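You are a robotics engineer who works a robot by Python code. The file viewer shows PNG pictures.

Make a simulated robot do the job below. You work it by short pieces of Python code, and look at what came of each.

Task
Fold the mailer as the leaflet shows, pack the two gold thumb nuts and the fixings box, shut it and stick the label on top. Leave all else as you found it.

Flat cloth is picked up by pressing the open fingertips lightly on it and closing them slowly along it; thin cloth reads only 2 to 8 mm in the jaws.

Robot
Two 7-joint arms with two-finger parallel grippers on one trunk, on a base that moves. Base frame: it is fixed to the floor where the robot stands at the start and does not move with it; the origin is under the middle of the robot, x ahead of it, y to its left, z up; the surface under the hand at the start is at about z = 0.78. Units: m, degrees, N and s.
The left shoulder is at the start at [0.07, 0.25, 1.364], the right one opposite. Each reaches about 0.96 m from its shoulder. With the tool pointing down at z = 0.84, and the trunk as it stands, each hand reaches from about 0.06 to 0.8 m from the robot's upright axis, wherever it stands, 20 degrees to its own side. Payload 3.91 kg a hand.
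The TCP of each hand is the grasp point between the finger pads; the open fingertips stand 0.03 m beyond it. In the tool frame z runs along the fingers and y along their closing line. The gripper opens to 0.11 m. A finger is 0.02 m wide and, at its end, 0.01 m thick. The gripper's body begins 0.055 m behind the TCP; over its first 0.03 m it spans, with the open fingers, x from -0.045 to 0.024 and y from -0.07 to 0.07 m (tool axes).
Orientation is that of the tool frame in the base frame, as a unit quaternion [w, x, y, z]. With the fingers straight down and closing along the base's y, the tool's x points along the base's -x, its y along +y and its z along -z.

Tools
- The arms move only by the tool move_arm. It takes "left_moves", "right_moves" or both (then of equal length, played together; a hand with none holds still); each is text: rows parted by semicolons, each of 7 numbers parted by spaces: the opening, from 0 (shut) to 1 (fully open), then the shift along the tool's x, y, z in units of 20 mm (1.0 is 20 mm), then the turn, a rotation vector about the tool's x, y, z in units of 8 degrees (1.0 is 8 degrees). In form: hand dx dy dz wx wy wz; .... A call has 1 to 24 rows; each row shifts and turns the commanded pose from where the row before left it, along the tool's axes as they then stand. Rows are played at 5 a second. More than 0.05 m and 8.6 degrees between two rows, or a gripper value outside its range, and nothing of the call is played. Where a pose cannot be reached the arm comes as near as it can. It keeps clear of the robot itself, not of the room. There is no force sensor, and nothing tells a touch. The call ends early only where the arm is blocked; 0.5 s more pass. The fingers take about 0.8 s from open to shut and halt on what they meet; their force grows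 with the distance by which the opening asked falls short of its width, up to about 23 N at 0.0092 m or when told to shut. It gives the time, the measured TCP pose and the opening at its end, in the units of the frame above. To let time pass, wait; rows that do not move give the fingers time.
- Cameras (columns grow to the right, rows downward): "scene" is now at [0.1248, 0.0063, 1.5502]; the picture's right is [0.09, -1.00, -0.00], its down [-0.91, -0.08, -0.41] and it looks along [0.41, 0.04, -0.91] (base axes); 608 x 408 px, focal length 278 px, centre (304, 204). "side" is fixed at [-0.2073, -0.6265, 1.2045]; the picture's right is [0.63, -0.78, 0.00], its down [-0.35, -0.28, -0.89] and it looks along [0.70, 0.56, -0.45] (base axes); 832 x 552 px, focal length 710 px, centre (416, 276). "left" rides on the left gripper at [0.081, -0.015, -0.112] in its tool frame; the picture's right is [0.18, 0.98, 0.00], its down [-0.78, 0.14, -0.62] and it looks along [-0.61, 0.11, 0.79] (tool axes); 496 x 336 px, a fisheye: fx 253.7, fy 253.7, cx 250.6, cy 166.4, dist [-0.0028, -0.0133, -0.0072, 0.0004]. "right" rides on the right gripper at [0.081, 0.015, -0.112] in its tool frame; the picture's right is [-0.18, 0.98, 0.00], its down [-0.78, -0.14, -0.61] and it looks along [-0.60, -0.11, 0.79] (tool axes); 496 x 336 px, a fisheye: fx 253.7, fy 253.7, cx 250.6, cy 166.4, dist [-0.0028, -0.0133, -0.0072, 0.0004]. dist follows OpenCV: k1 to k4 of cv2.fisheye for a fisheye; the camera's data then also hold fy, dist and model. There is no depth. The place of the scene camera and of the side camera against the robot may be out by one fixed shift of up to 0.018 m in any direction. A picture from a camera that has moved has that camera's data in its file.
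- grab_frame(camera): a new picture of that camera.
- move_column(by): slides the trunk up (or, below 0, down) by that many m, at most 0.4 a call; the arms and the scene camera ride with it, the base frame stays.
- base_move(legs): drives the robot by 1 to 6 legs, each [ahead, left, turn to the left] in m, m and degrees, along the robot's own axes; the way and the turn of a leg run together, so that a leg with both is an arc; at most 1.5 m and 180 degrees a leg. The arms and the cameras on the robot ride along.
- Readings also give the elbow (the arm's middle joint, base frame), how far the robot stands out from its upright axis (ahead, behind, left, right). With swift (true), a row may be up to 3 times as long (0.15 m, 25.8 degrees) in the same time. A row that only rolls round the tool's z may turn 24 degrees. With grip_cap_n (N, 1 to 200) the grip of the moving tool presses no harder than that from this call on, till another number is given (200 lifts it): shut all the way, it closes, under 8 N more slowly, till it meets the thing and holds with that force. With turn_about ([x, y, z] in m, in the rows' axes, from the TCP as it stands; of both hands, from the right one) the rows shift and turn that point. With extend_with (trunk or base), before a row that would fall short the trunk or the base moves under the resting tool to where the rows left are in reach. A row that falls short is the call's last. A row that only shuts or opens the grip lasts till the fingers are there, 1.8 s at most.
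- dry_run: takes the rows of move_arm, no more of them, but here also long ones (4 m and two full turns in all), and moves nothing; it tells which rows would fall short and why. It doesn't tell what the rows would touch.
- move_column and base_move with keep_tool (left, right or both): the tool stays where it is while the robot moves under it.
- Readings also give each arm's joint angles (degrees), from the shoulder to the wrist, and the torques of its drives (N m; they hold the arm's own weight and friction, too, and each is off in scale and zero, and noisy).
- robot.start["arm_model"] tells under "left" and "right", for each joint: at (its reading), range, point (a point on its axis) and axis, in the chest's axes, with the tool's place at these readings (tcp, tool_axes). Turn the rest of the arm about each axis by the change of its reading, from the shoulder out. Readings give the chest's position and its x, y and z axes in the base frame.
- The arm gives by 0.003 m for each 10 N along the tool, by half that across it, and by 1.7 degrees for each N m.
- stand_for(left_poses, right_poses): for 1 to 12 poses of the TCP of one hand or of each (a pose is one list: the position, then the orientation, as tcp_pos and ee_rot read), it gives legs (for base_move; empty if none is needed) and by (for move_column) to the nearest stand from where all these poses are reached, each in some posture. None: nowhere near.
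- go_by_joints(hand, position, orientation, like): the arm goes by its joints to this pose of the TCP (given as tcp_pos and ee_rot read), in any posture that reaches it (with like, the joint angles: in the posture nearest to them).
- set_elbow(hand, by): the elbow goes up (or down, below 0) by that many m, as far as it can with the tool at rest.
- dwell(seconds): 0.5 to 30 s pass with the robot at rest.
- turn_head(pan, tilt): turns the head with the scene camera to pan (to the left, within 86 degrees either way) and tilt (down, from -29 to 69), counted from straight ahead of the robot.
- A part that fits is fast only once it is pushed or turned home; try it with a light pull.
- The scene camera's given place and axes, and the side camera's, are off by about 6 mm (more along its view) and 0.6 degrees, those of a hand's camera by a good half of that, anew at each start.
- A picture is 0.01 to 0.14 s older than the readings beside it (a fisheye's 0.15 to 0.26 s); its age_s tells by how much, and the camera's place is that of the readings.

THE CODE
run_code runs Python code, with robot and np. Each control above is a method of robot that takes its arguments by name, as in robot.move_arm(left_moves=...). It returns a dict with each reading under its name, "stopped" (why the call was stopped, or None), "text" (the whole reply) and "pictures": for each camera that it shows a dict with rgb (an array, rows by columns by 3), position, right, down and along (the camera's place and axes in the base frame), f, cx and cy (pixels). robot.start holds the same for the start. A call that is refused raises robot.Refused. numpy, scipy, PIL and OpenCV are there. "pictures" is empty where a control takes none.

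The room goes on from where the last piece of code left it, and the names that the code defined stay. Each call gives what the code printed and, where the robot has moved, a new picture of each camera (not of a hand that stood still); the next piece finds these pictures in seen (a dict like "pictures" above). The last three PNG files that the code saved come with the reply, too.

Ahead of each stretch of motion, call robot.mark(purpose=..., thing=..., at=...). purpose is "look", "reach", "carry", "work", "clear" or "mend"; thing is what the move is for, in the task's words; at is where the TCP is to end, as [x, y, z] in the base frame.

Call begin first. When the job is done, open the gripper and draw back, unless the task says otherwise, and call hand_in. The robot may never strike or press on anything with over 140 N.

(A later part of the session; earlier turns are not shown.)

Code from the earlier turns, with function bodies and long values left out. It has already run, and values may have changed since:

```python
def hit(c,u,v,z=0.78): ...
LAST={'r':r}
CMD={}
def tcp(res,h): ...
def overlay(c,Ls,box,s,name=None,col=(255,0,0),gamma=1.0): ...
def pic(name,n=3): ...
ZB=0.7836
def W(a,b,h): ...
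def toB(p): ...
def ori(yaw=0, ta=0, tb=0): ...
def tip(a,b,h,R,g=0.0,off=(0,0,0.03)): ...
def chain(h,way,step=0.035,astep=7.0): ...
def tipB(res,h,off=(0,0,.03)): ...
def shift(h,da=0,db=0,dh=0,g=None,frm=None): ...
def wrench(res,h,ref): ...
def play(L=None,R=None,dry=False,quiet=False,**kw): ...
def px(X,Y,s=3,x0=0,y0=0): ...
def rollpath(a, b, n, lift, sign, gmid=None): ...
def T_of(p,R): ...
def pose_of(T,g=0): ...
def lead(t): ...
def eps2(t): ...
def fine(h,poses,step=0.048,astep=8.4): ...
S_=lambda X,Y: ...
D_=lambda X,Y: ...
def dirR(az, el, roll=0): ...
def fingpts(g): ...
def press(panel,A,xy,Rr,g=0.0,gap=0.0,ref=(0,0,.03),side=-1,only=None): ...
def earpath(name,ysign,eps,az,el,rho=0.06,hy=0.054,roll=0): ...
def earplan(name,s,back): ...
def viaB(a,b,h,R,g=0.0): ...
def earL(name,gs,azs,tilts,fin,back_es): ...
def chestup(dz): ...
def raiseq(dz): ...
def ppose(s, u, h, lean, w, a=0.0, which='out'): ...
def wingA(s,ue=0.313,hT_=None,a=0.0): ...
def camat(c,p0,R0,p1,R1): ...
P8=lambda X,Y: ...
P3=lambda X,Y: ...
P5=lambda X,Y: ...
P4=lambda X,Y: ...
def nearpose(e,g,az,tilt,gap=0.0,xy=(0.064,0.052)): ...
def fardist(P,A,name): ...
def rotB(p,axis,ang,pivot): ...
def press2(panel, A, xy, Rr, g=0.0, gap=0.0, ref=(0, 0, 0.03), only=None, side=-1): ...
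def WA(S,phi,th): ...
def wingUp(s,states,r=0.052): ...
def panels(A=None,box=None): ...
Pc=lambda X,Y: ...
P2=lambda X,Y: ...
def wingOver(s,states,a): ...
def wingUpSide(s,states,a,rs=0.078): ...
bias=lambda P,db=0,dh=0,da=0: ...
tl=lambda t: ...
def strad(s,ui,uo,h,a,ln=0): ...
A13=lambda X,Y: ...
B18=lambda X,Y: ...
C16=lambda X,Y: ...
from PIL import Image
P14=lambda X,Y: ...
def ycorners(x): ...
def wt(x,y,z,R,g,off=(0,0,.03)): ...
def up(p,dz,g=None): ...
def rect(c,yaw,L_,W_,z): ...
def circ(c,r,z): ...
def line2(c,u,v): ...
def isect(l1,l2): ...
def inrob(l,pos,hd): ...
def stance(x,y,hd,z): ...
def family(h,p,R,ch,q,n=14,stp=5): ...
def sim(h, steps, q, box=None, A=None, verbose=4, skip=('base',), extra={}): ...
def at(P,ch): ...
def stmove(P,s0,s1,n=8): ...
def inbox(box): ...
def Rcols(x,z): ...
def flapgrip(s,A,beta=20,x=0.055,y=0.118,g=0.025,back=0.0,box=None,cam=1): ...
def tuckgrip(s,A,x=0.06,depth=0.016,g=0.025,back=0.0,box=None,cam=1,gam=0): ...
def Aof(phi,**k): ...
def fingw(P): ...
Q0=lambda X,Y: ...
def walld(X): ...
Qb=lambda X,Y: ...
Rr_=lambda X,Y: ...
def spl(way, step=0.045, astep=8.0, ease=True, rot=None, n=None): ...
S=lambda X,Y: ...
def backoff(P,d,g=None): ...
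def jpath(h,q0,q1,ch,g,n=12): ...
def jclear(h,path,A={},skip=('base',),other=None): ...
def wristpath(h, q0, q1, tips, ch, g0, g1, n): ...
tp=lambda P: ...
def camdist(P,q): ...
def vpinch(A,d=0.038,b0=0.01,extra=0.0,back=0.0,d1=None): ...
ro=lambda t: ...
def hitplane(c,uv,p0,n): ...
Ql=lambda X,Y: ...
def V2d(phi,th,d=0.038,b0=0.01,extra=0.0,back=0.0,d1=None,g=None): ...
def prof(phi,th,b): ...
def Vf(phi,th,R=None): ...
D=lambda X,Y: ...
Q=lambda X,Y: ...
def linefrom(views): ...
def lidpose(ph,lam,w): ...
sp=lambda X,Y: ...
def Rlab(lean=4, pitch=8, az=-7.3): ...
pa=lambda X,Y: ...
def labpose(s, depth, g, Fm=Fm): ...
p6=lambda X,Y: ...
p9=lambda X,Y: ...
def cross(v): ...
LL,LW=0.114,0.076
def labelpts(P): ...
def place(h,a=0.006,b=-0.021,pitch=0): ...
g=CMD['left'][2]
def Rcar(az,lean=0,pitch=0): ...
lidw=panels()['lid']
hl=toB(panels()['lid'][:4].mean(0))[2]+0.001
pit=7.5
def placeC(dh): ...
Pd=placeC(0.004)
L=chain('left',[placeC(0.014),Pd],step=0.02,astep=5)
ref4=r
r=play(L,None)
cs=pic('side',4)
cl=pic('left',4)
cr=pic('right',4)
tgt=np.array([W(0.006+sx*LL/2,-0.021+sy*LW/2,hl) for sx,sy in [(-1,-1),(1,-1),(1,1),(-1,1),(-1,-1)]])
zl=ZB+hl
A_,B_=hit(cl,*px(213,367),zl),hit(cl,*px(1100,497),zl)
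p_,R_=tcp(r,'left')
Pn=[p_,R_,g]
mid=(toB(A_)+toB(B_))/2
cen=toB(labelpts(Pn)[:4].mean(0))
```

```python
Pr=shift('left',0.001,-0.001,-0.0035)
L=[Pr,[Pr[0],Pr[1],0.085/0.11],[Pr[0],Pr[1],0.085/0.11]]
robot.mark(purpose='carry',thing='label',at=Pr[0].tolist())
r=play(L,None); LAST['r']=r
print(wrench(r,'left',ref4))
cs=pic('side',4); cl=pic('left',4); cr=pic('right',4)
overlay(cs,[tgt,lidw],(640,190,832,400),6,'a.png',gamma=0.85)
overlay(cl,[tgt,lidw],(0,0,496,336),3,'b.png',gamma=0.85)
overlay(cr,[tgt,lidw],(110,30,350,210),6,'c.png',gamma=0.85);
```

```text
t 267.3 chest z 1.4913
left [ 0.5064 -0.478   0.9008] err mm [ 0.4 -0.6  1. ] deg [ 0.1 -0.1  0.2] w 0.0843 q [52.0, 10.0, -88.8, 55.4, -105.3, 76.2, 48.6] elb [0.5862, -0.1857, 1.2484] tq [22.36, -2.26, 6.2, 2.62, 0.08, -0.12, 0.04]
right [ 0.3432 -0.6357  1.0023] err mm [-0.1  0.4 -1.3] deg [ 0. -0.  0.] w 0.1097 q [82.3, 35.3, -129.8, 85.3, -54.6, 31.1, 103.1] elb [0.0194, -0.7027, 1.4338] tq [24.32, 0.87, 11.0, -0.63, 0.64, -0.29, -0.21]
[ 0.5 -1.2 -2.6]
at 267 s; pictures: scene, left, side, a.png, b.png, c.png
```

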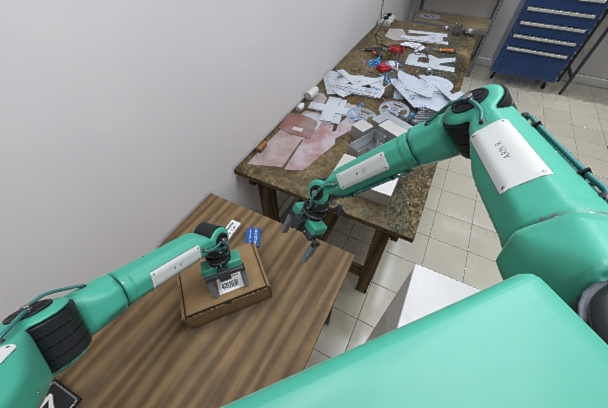

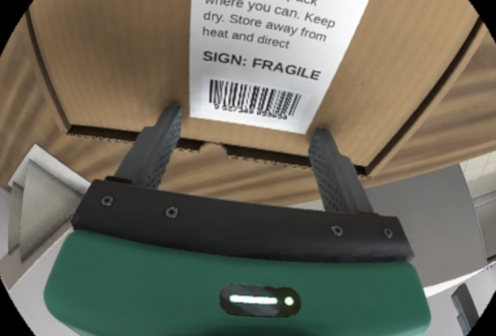

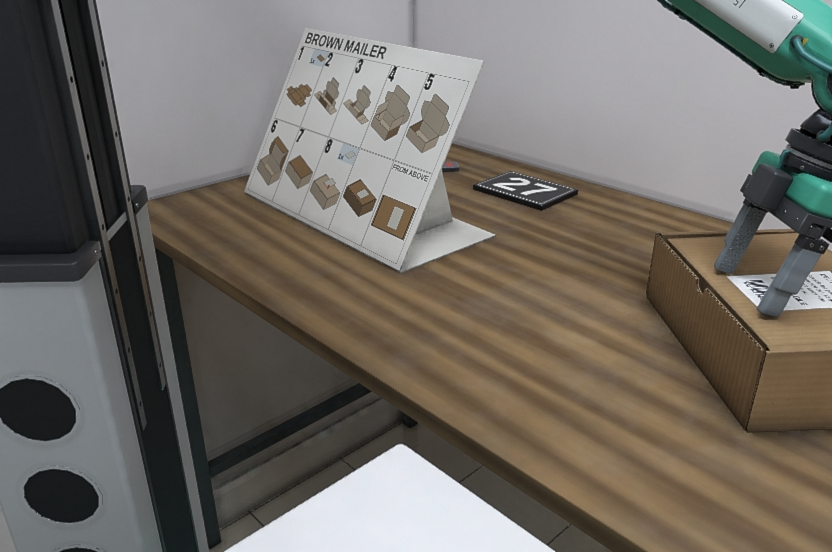

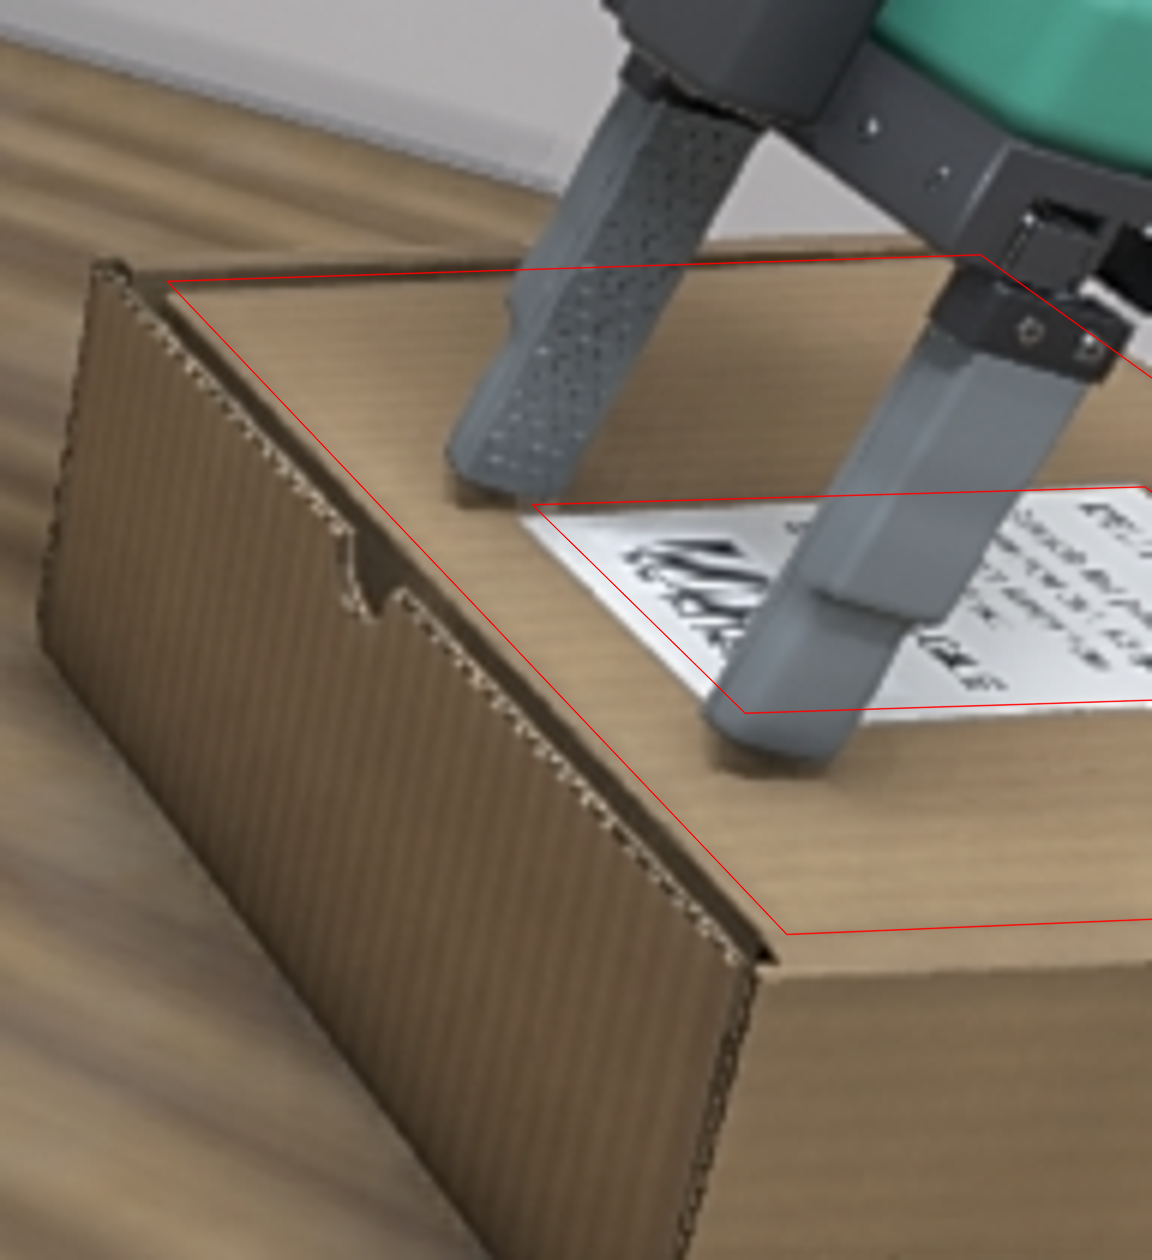

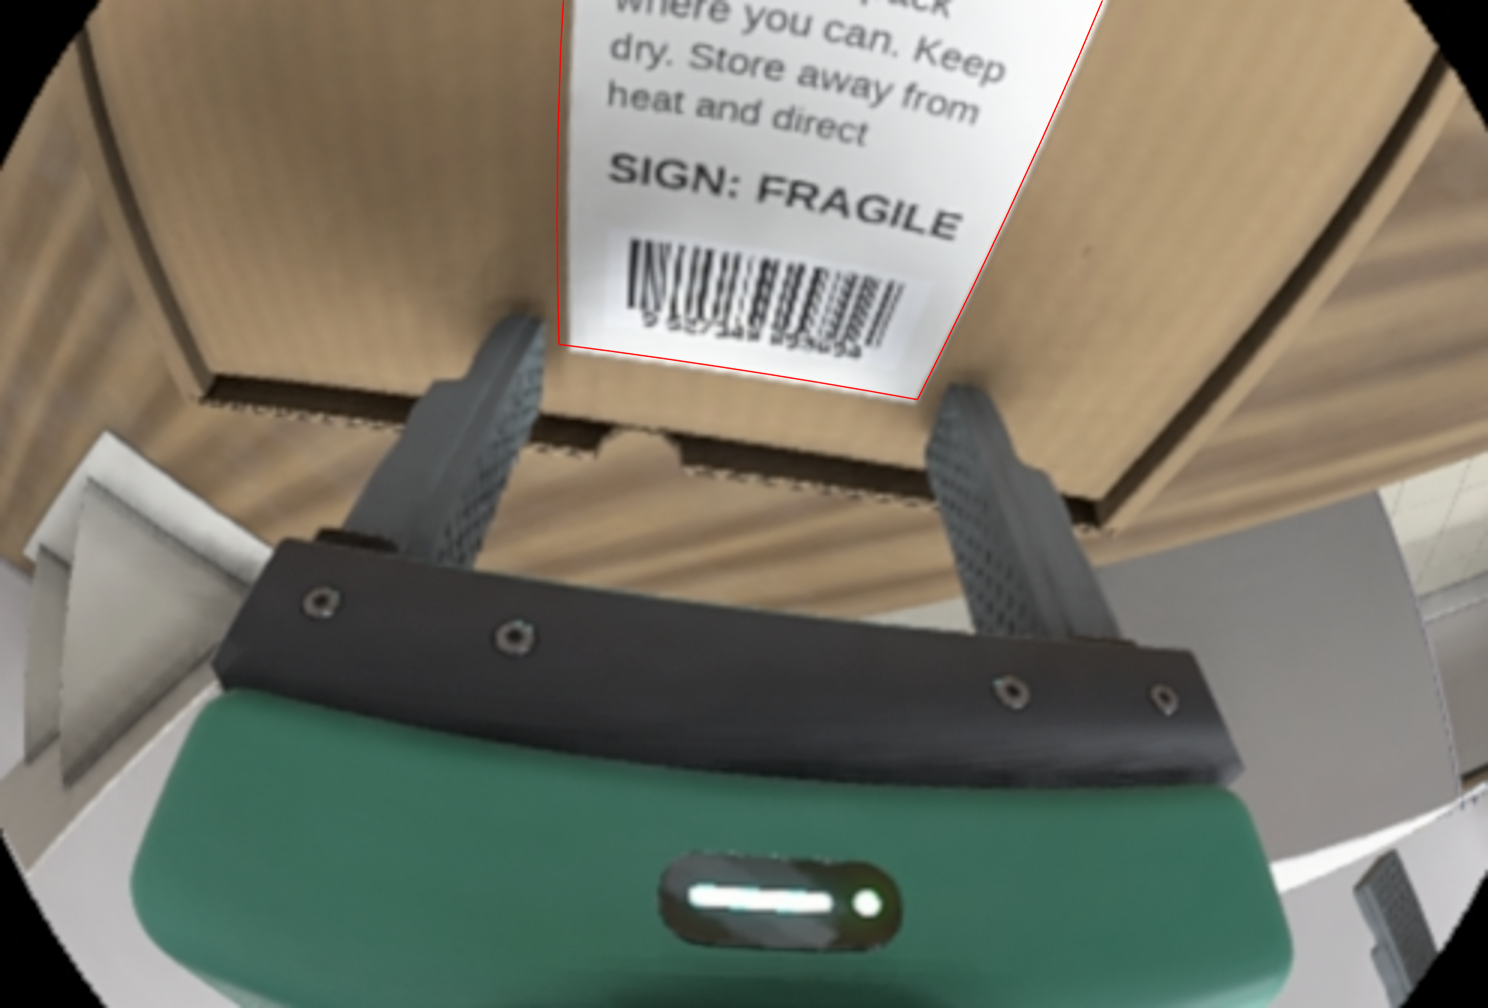

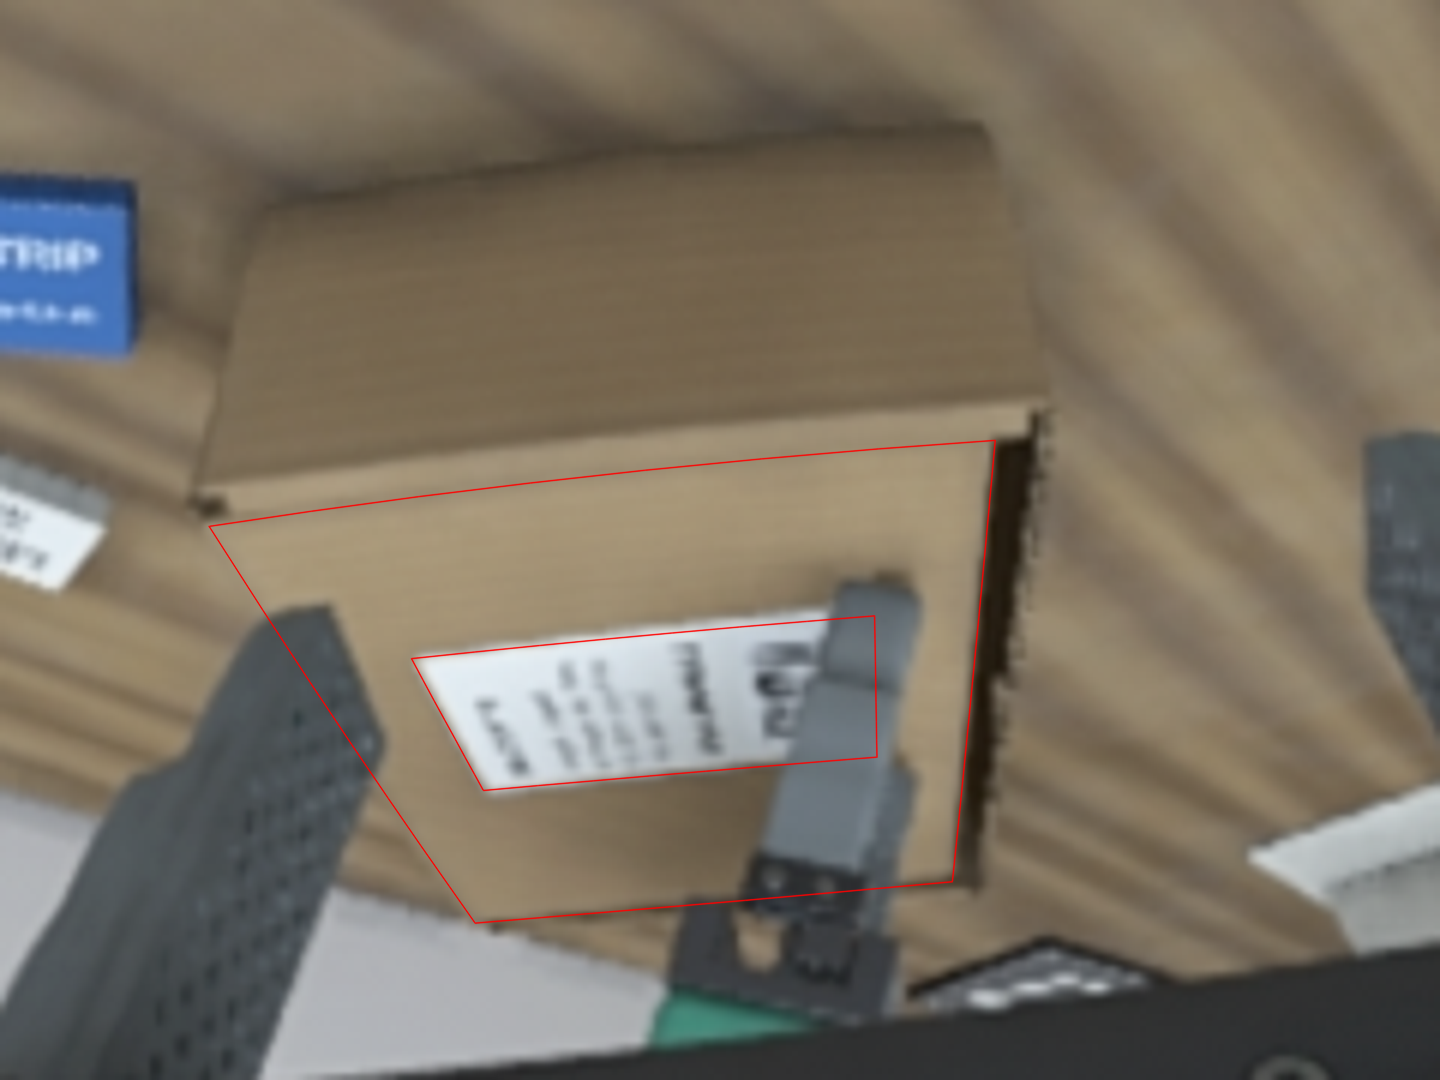

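```python
Rv=ori(180,0,0); gp=0.04/0.11
P=CMD['left']
def prs(a,h): return tip(a,-0.0215,h,Rv,gp)
mid_=[P[0]+[0,0,0.012],P[1],P[2]]
L=spl([P,mid_,[prs(-0.022,0.108)[0],ori(180,-7,0),0.055/0.11],prs(0.004,0.10)],step=0.03,astep=7)+[prs(0.004,0.093)]
for p in L: print(toB(tp(p)).round(3),round(p[2]*0.11,3))
robot.mark(purpose='work',thing='label (press on)',at=prs(0.004,0.082)[0].tolist())
r=play(L,None); ref5=r
r=play([prs(0.004,0.087),prs(0.004,0.0825),prs(0.004,0.0825)],None); LAST['r']=r
print(wrench(r,'left',ref5),tipB(r,'left'))
cs=pic('side',3); cr=pic('right',3)
overlay(cs,[tgt,lidw],(640,190,832,440),5,'a.png',gamma=0.85)
overlay(cr,[tgt,lidw],(110,30,350,210),6,'c.png',gamma=0.85);
```

```text
[-0.048 -0.023  0.105] 0.074
[-0.025 -0.021  0.108] 0.054
[ 0.004 -0.022  0.1  ] 0.04
[ 0.004 -0.022  0.093] 0.04
t 268.6 chest z 1.4913
left [ 0.5426 -0.5133  0.9051] err mm [ 1.5 -0.6 -1.5] deg [-0.1 -0.2 -0.1] w 0.0698 q [54.0, 12.2, -91.7, 60.6, -118.4, 65.5, 56.9] elb [0.6004, -0.178, 1.2603] tq [22.36, -0.94, 7.03, 3.4, -0.08, -0.15, 0.07]
right [ 0.3432 -0.6356  1.0024] err mm [-0.1  0.5 -1.2] deg [ 0. -0.  0.] w 0.1097 q [82.4, 35.3, -129.9, 85.4, -54.7, 31.0, 103.2] elb [0.0194, -0.7027, 1.4338] tq [24.41, 1.47, 10.84, -0.87, 0.71, -0.26, -0.23]
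t 270.1 chest z 1.4909
left [ 0.5413 -0.5152  0.897 ] err mm [ 0.2 -2.5  0.9] deg [ 0.1 -0.  -0.1] w 0.0467 q [53.6, 11.1, -91.6, 58.2, -118.1, 64.9, 55.7] elb [0.5973, -0.186, 1.2573] tq [18.75, 0.08, 4.77, 1.6, -0.11, -0.02, -0.02]
right [ 0.3429 -0.6357  1.0022] err mm [-0.4  0.4 -1.4] deg [ 0. -0.  0.] w 0.1097 q [82.2, 35.2, -129.7, 85.2, -54.6, 31.2, 103.0] elb [0.0196, -0.7031, 1.433] tq [24.95, 1.41, 10.91, 0.02, 0.67, -0.17, -0.26]
[ 0.1  0.6 -7.3] [ 0.00598184 -0.02297714  0.08340006]
at 270 s; pictures: scene, left, side, a.png, c.png
```

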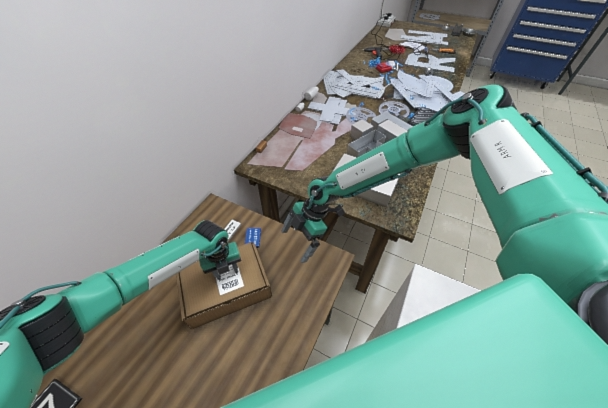

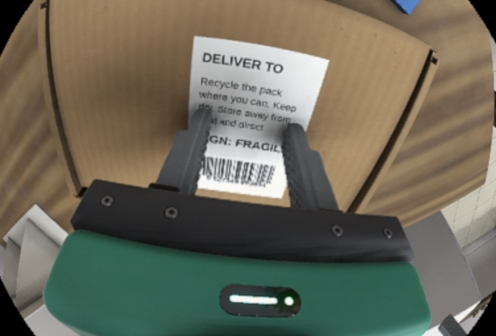

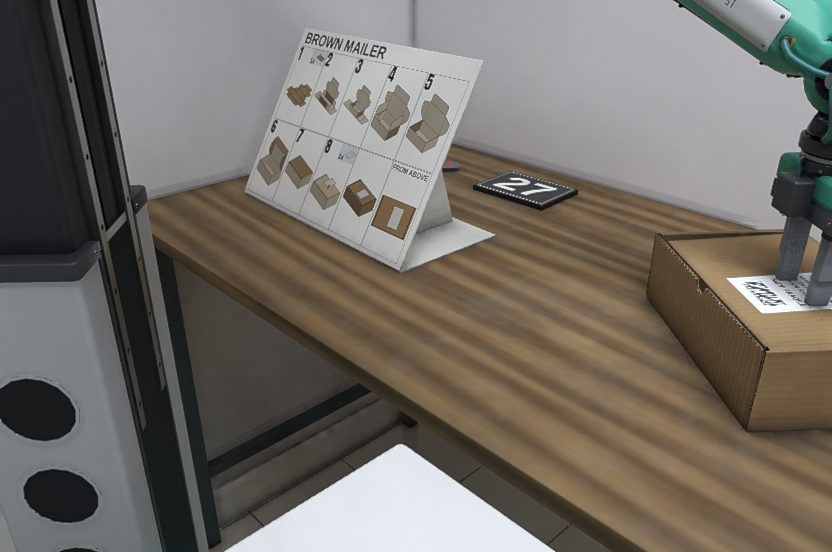

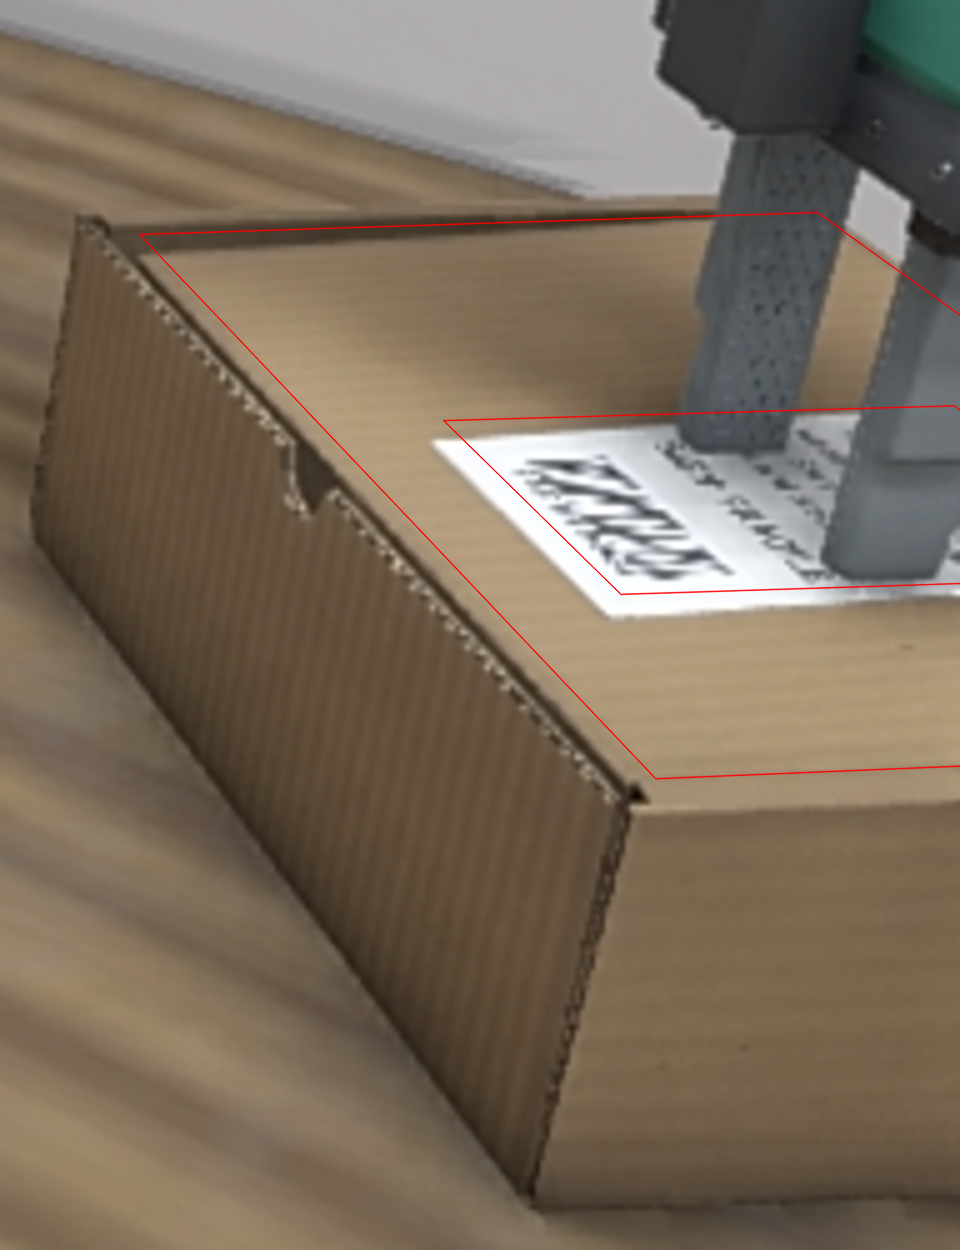

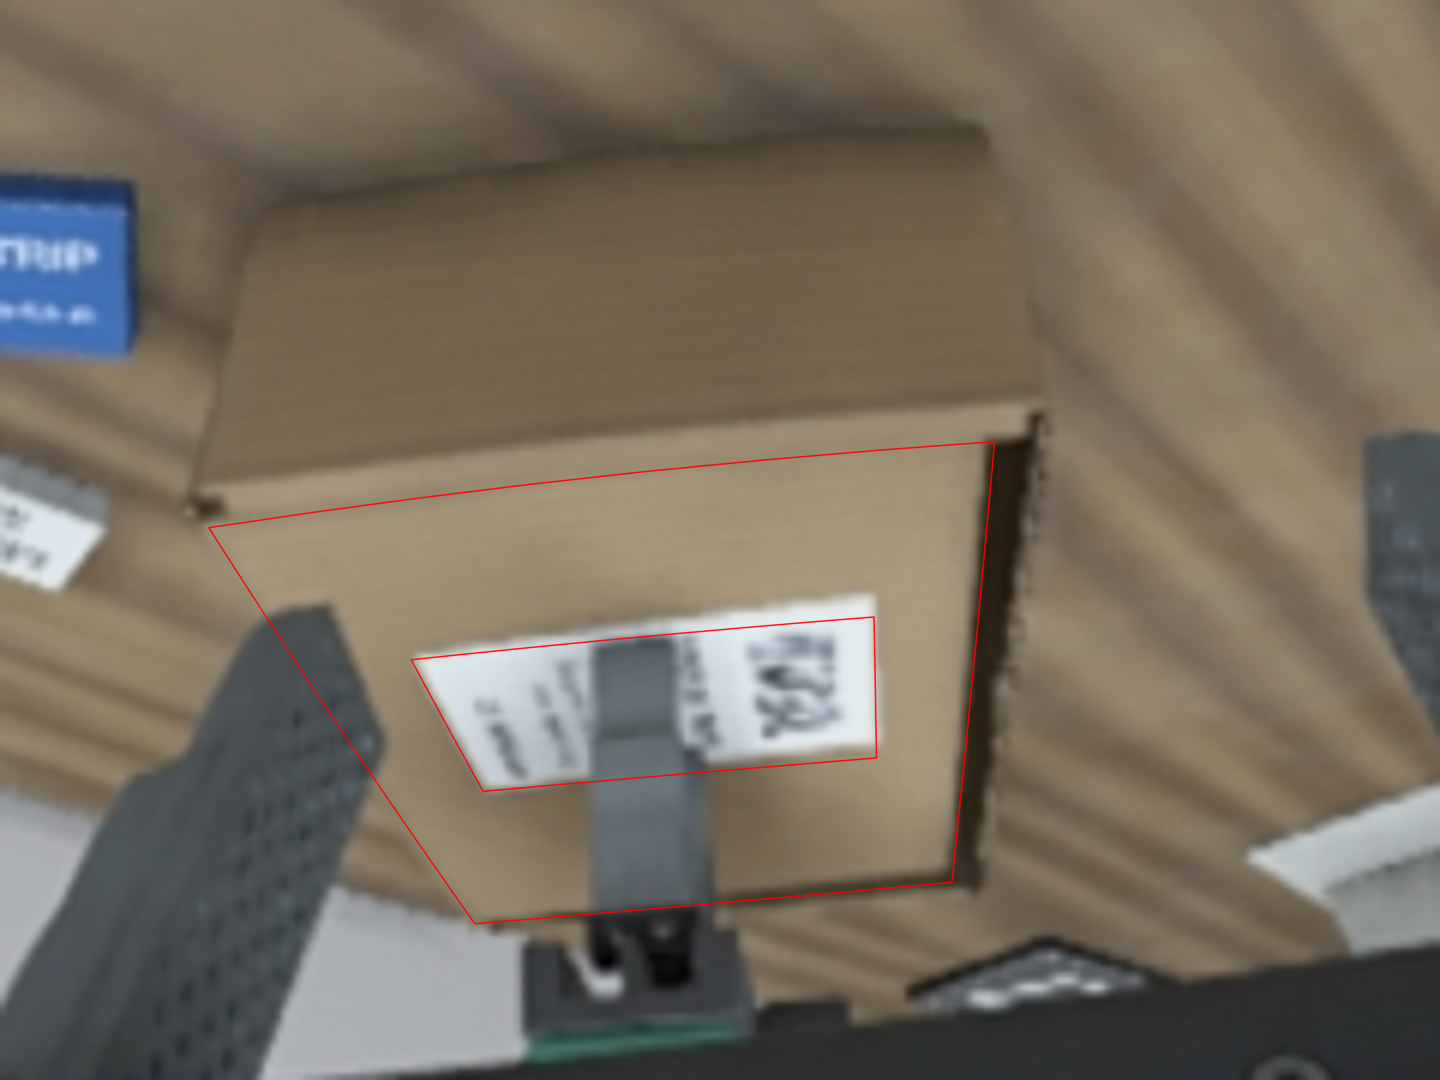

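```python
gp=0.0467/0.11; CMD['left'][2]=gp
def dab(a,h): return [prs(a,h+0.008),prs(a,h+0.003),prs(a,h),prs(a,h),prs(a,h)]
robot.mark(purpose='work',thing='label (press on)',at=prs(0.004,0.0808)[0].tolist())
r=play([prs(0.004,0.0808)]*3,None,grip_cap_n=200,quiet=True); print(wrench(r,'left',ref5),tipB(r,'left'),r['left_grip_width'])
robot.mark(purpose='work',thing='label (press on)',at=prs(-0.038,0.0795)[0].tolist())
r=play([prs(0.003,0.094),prs(-0.02,0.099),prs(-0.038,0.093)]+dab(-0.038,0.0795)[1:],None,quiet=True); print(wrench(r,'left',ref5),tipB(r,'left'))
robot.mark(purpose='work',thing='label (press on)',at=prs(0.048,0.0828)[0].tolist())
r=play([prs(-0.037,0.094),prs(-0.01,0.102),prs(0.025,0.102),prs(0.048,0.096)]+dab(0.048,0.0828)[1:],None); LAST['r']=r; print(wrench(r,'left',ref5),tipB(r,'left'))
cs=pic('side',3); cr=pic('right',3); cl=pic('left',3)
overlay(cs,[],(640,190,832,440),5,'a.png',gamma=0.85)
overlay(cl,[],(0,0,496,336),3,'b.png',gamma=0.85)
overlay(cr,[],(110,30,350,210),6,'c.png',gamma=0.85);
```

```text
[  0.5   0.8 -10.9] [ 0.00653616 -0.02339712  0.08450108] 0.0481
[-1.9 -1.8 -9. ] [-0.03522818 -0.0219862   0.08200102]
t 274.4 chest z 1.491
left [ 0.5726 -0.5481  0.9   ] err mm [ 1.6 -3.1  3.6] deg [ 0.  -0.3 -0.1] w 0.0466 q [54.9, 6.0, -89.6, 45.7, -114.8, 63.7, 47.0] elb [0.5765, -0.2147, 1.2627] tq [19.58, -1.57, 3.98, 1.81, -0.03, -0.5, 0.03]
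right [ 0.3421 -0.6357  1.0023] err mm [-1.2  0.4 -1.3] deg [-0.1 -0.  -0.1] w 0.1097 q [82.2, 35.2, -129.7, 85.2, -54.6, 31.1, 103.0] elb [0.019, -0.7004, 1.4339] tq [23.7, 0.88, 11.2, -1.84, 0.77, -0.2, -0.15]
[ 1.4 -1.2 -7.7] [ 0.05149822 -0.02232799  0.0864003 ]
at 274 s; pictures: scene, left, side, a.png, b.png, c.png
```

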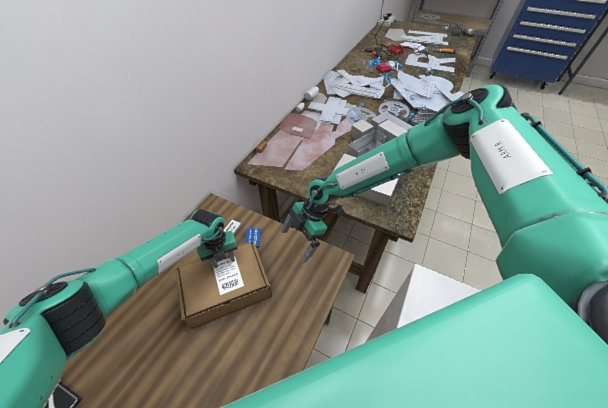

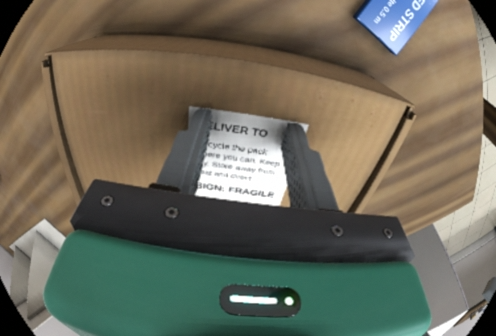

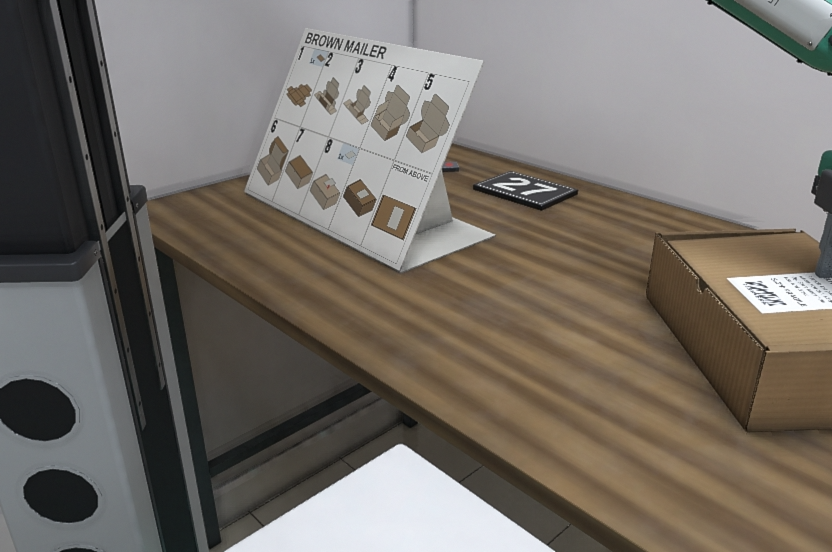

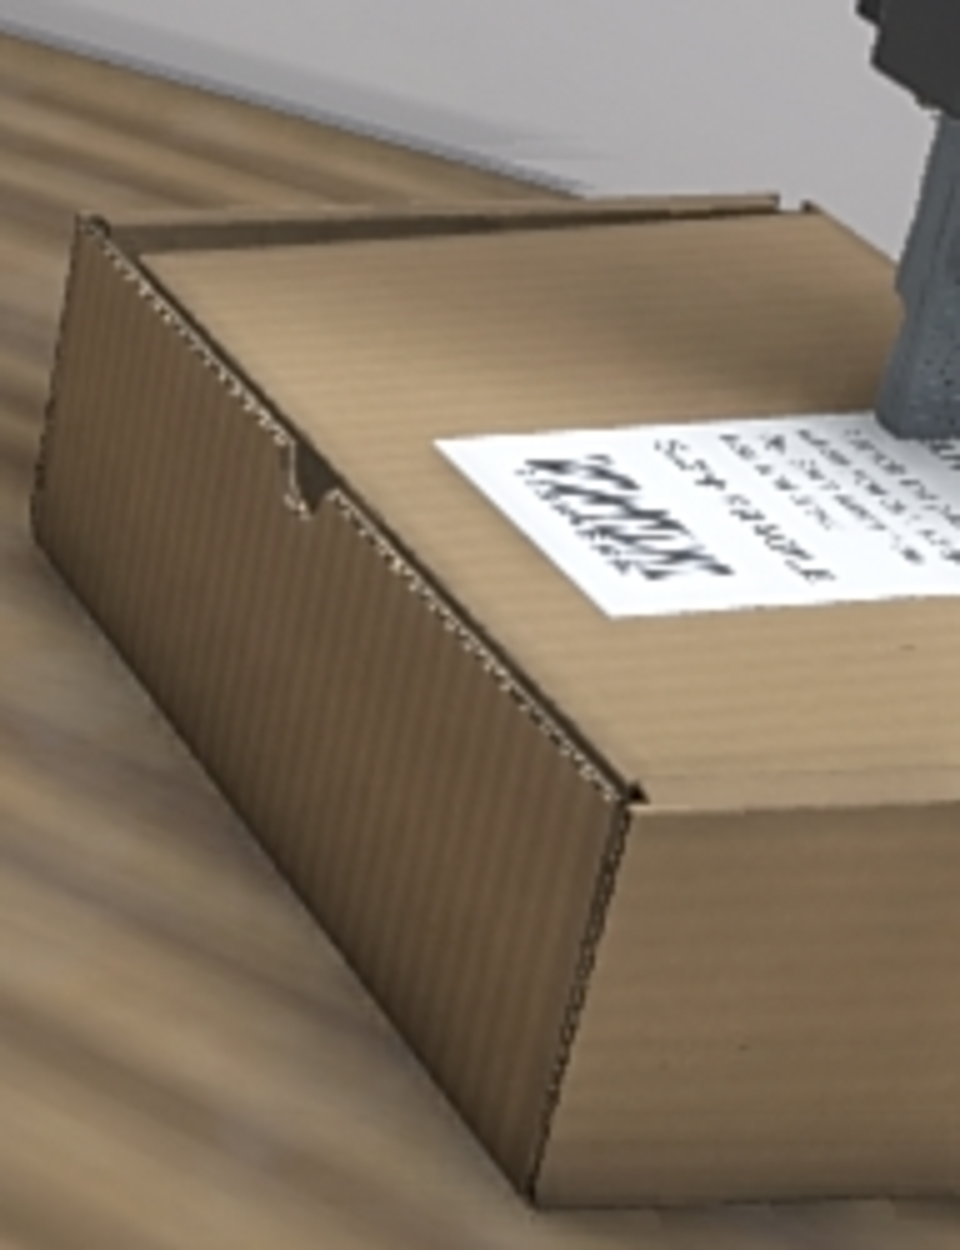

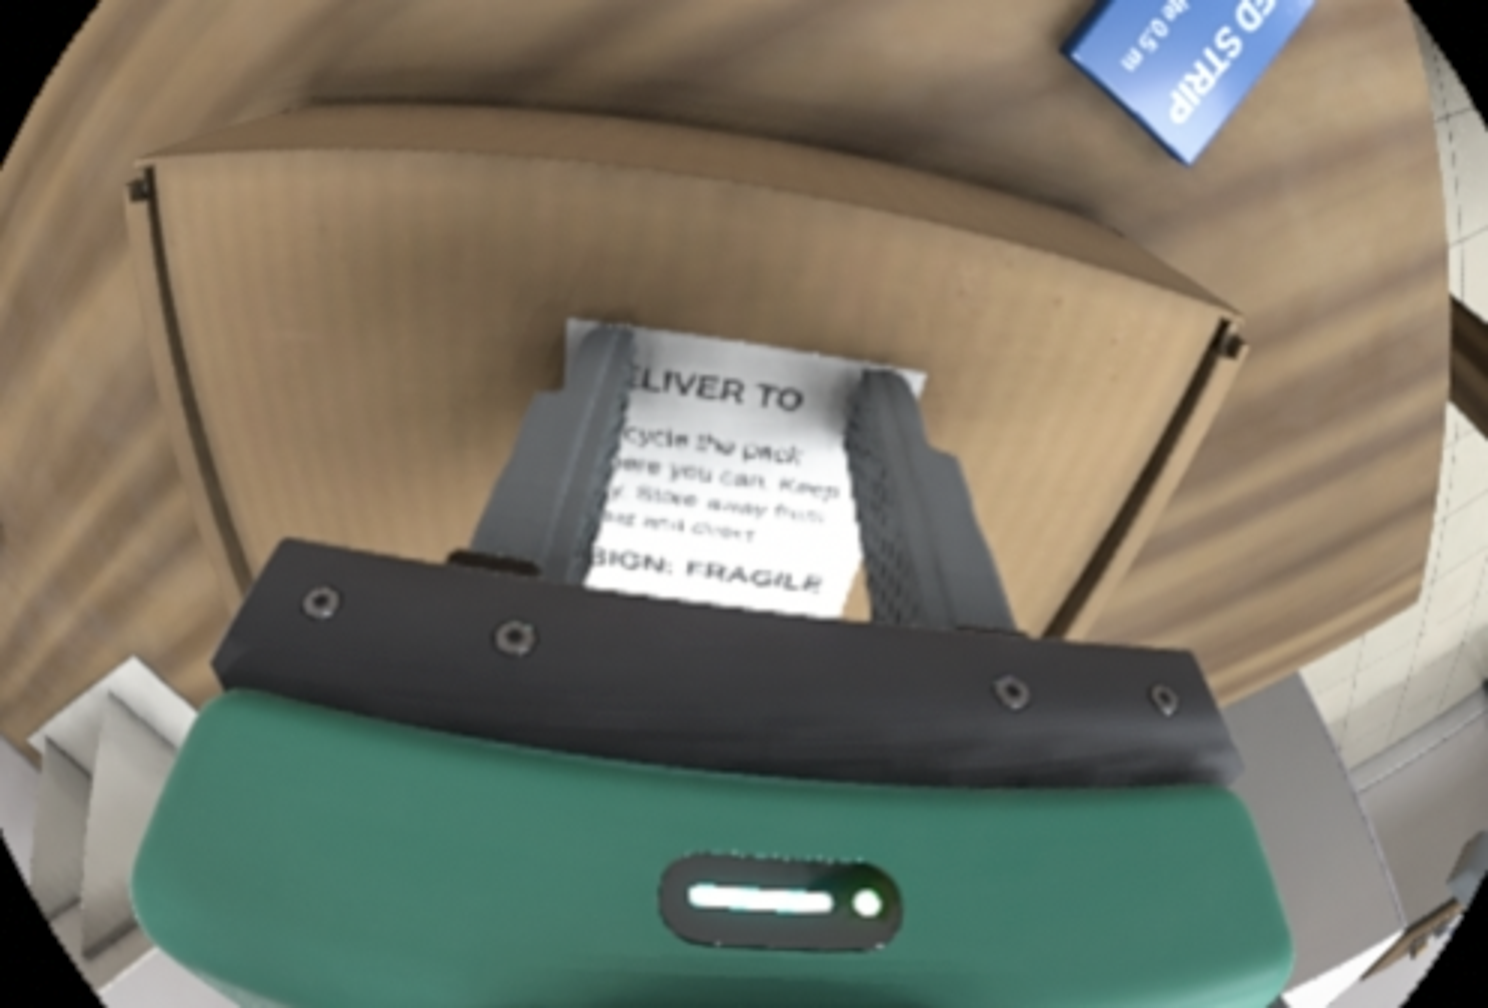

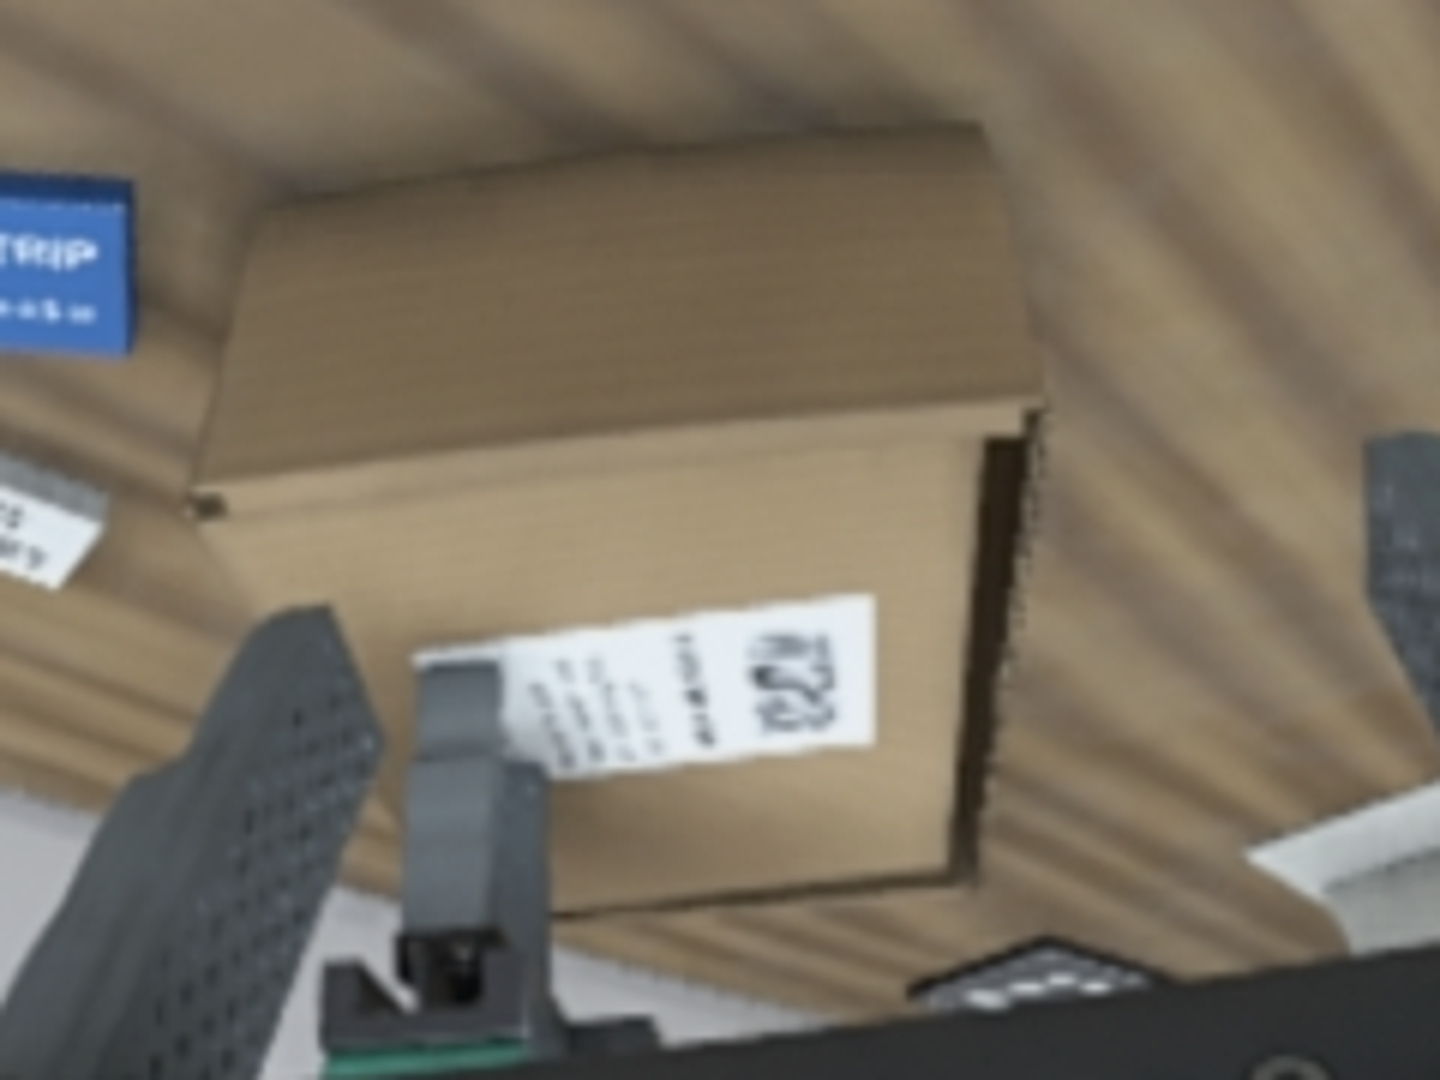

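```python
cs_b,cr_b,cl_b=cs,cr,cl
L=[prs(0.045,0.0822),prs(0.0415,0.0822),prs(0.0415,0.0822)]
robot.mark(purpose='work',thing='label and lid (press home)',at=L[-1][0].tolist())
r=play(L,None); LAST['r']=r; print(wrench(r,'left',ref5),tipB(r,'left'))
cs=pic('side',3); cr=pic('right',3); cl=pic('left',3)
Image.fromarray(np.concatenate([overlay(c_,[],(640,210,832,440),4,None,gamma=0.85) for c_ in (cs_b,cs)],1)).save('a.png')
Image.fromarray(np.concatenate([overlay(c_,[],(30,20,430,215),3,None,gamma=0.85) for c_ in (cl_b,cl)],0)).save('b.png')
Image.fromarray(np.concatenate([overlay(c_,[],(130,40,300,195),5,None,gamma=0.85) for c_ in (cr_b,cr)],1)).save('c.png')
```

```text
t 275.1 chest z 1.491
left [ 0.569  -0.542   0.8998] err mm [ 2.5 -1.8  4. ] deg [-0.3 -0.5 -0.2] w 0.0466 q [54.7, 7.1, -90.0, 48.3, -115.7, 63.7, 48.9] elb [0.578, -0.2068, 1.261] tq [15.73, -2.66, 3.05, 2.12, 0.59, 0.26, -0.01]
right [ 0.3424 -0.6357  1.0024] err mm [-0.9  0.4 -1.2] deg [-0.1 -0.  -0.1] w 0.1097 q [82.3, 35.3, -129.8, 85.3, -54.6, 31.1, 103.1] elb [0.019, -0.7004, 1.4339] tq [24.32, 1.87, 11.04, -0.45, 0.6, -0.37, -0.12]
[-3.3 -1.2 -9.3] [ 0.04478974 -0.02086158  0.08620156]
at 275 s; pictures: scene, left, side, a.png, b.png, c.png
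```

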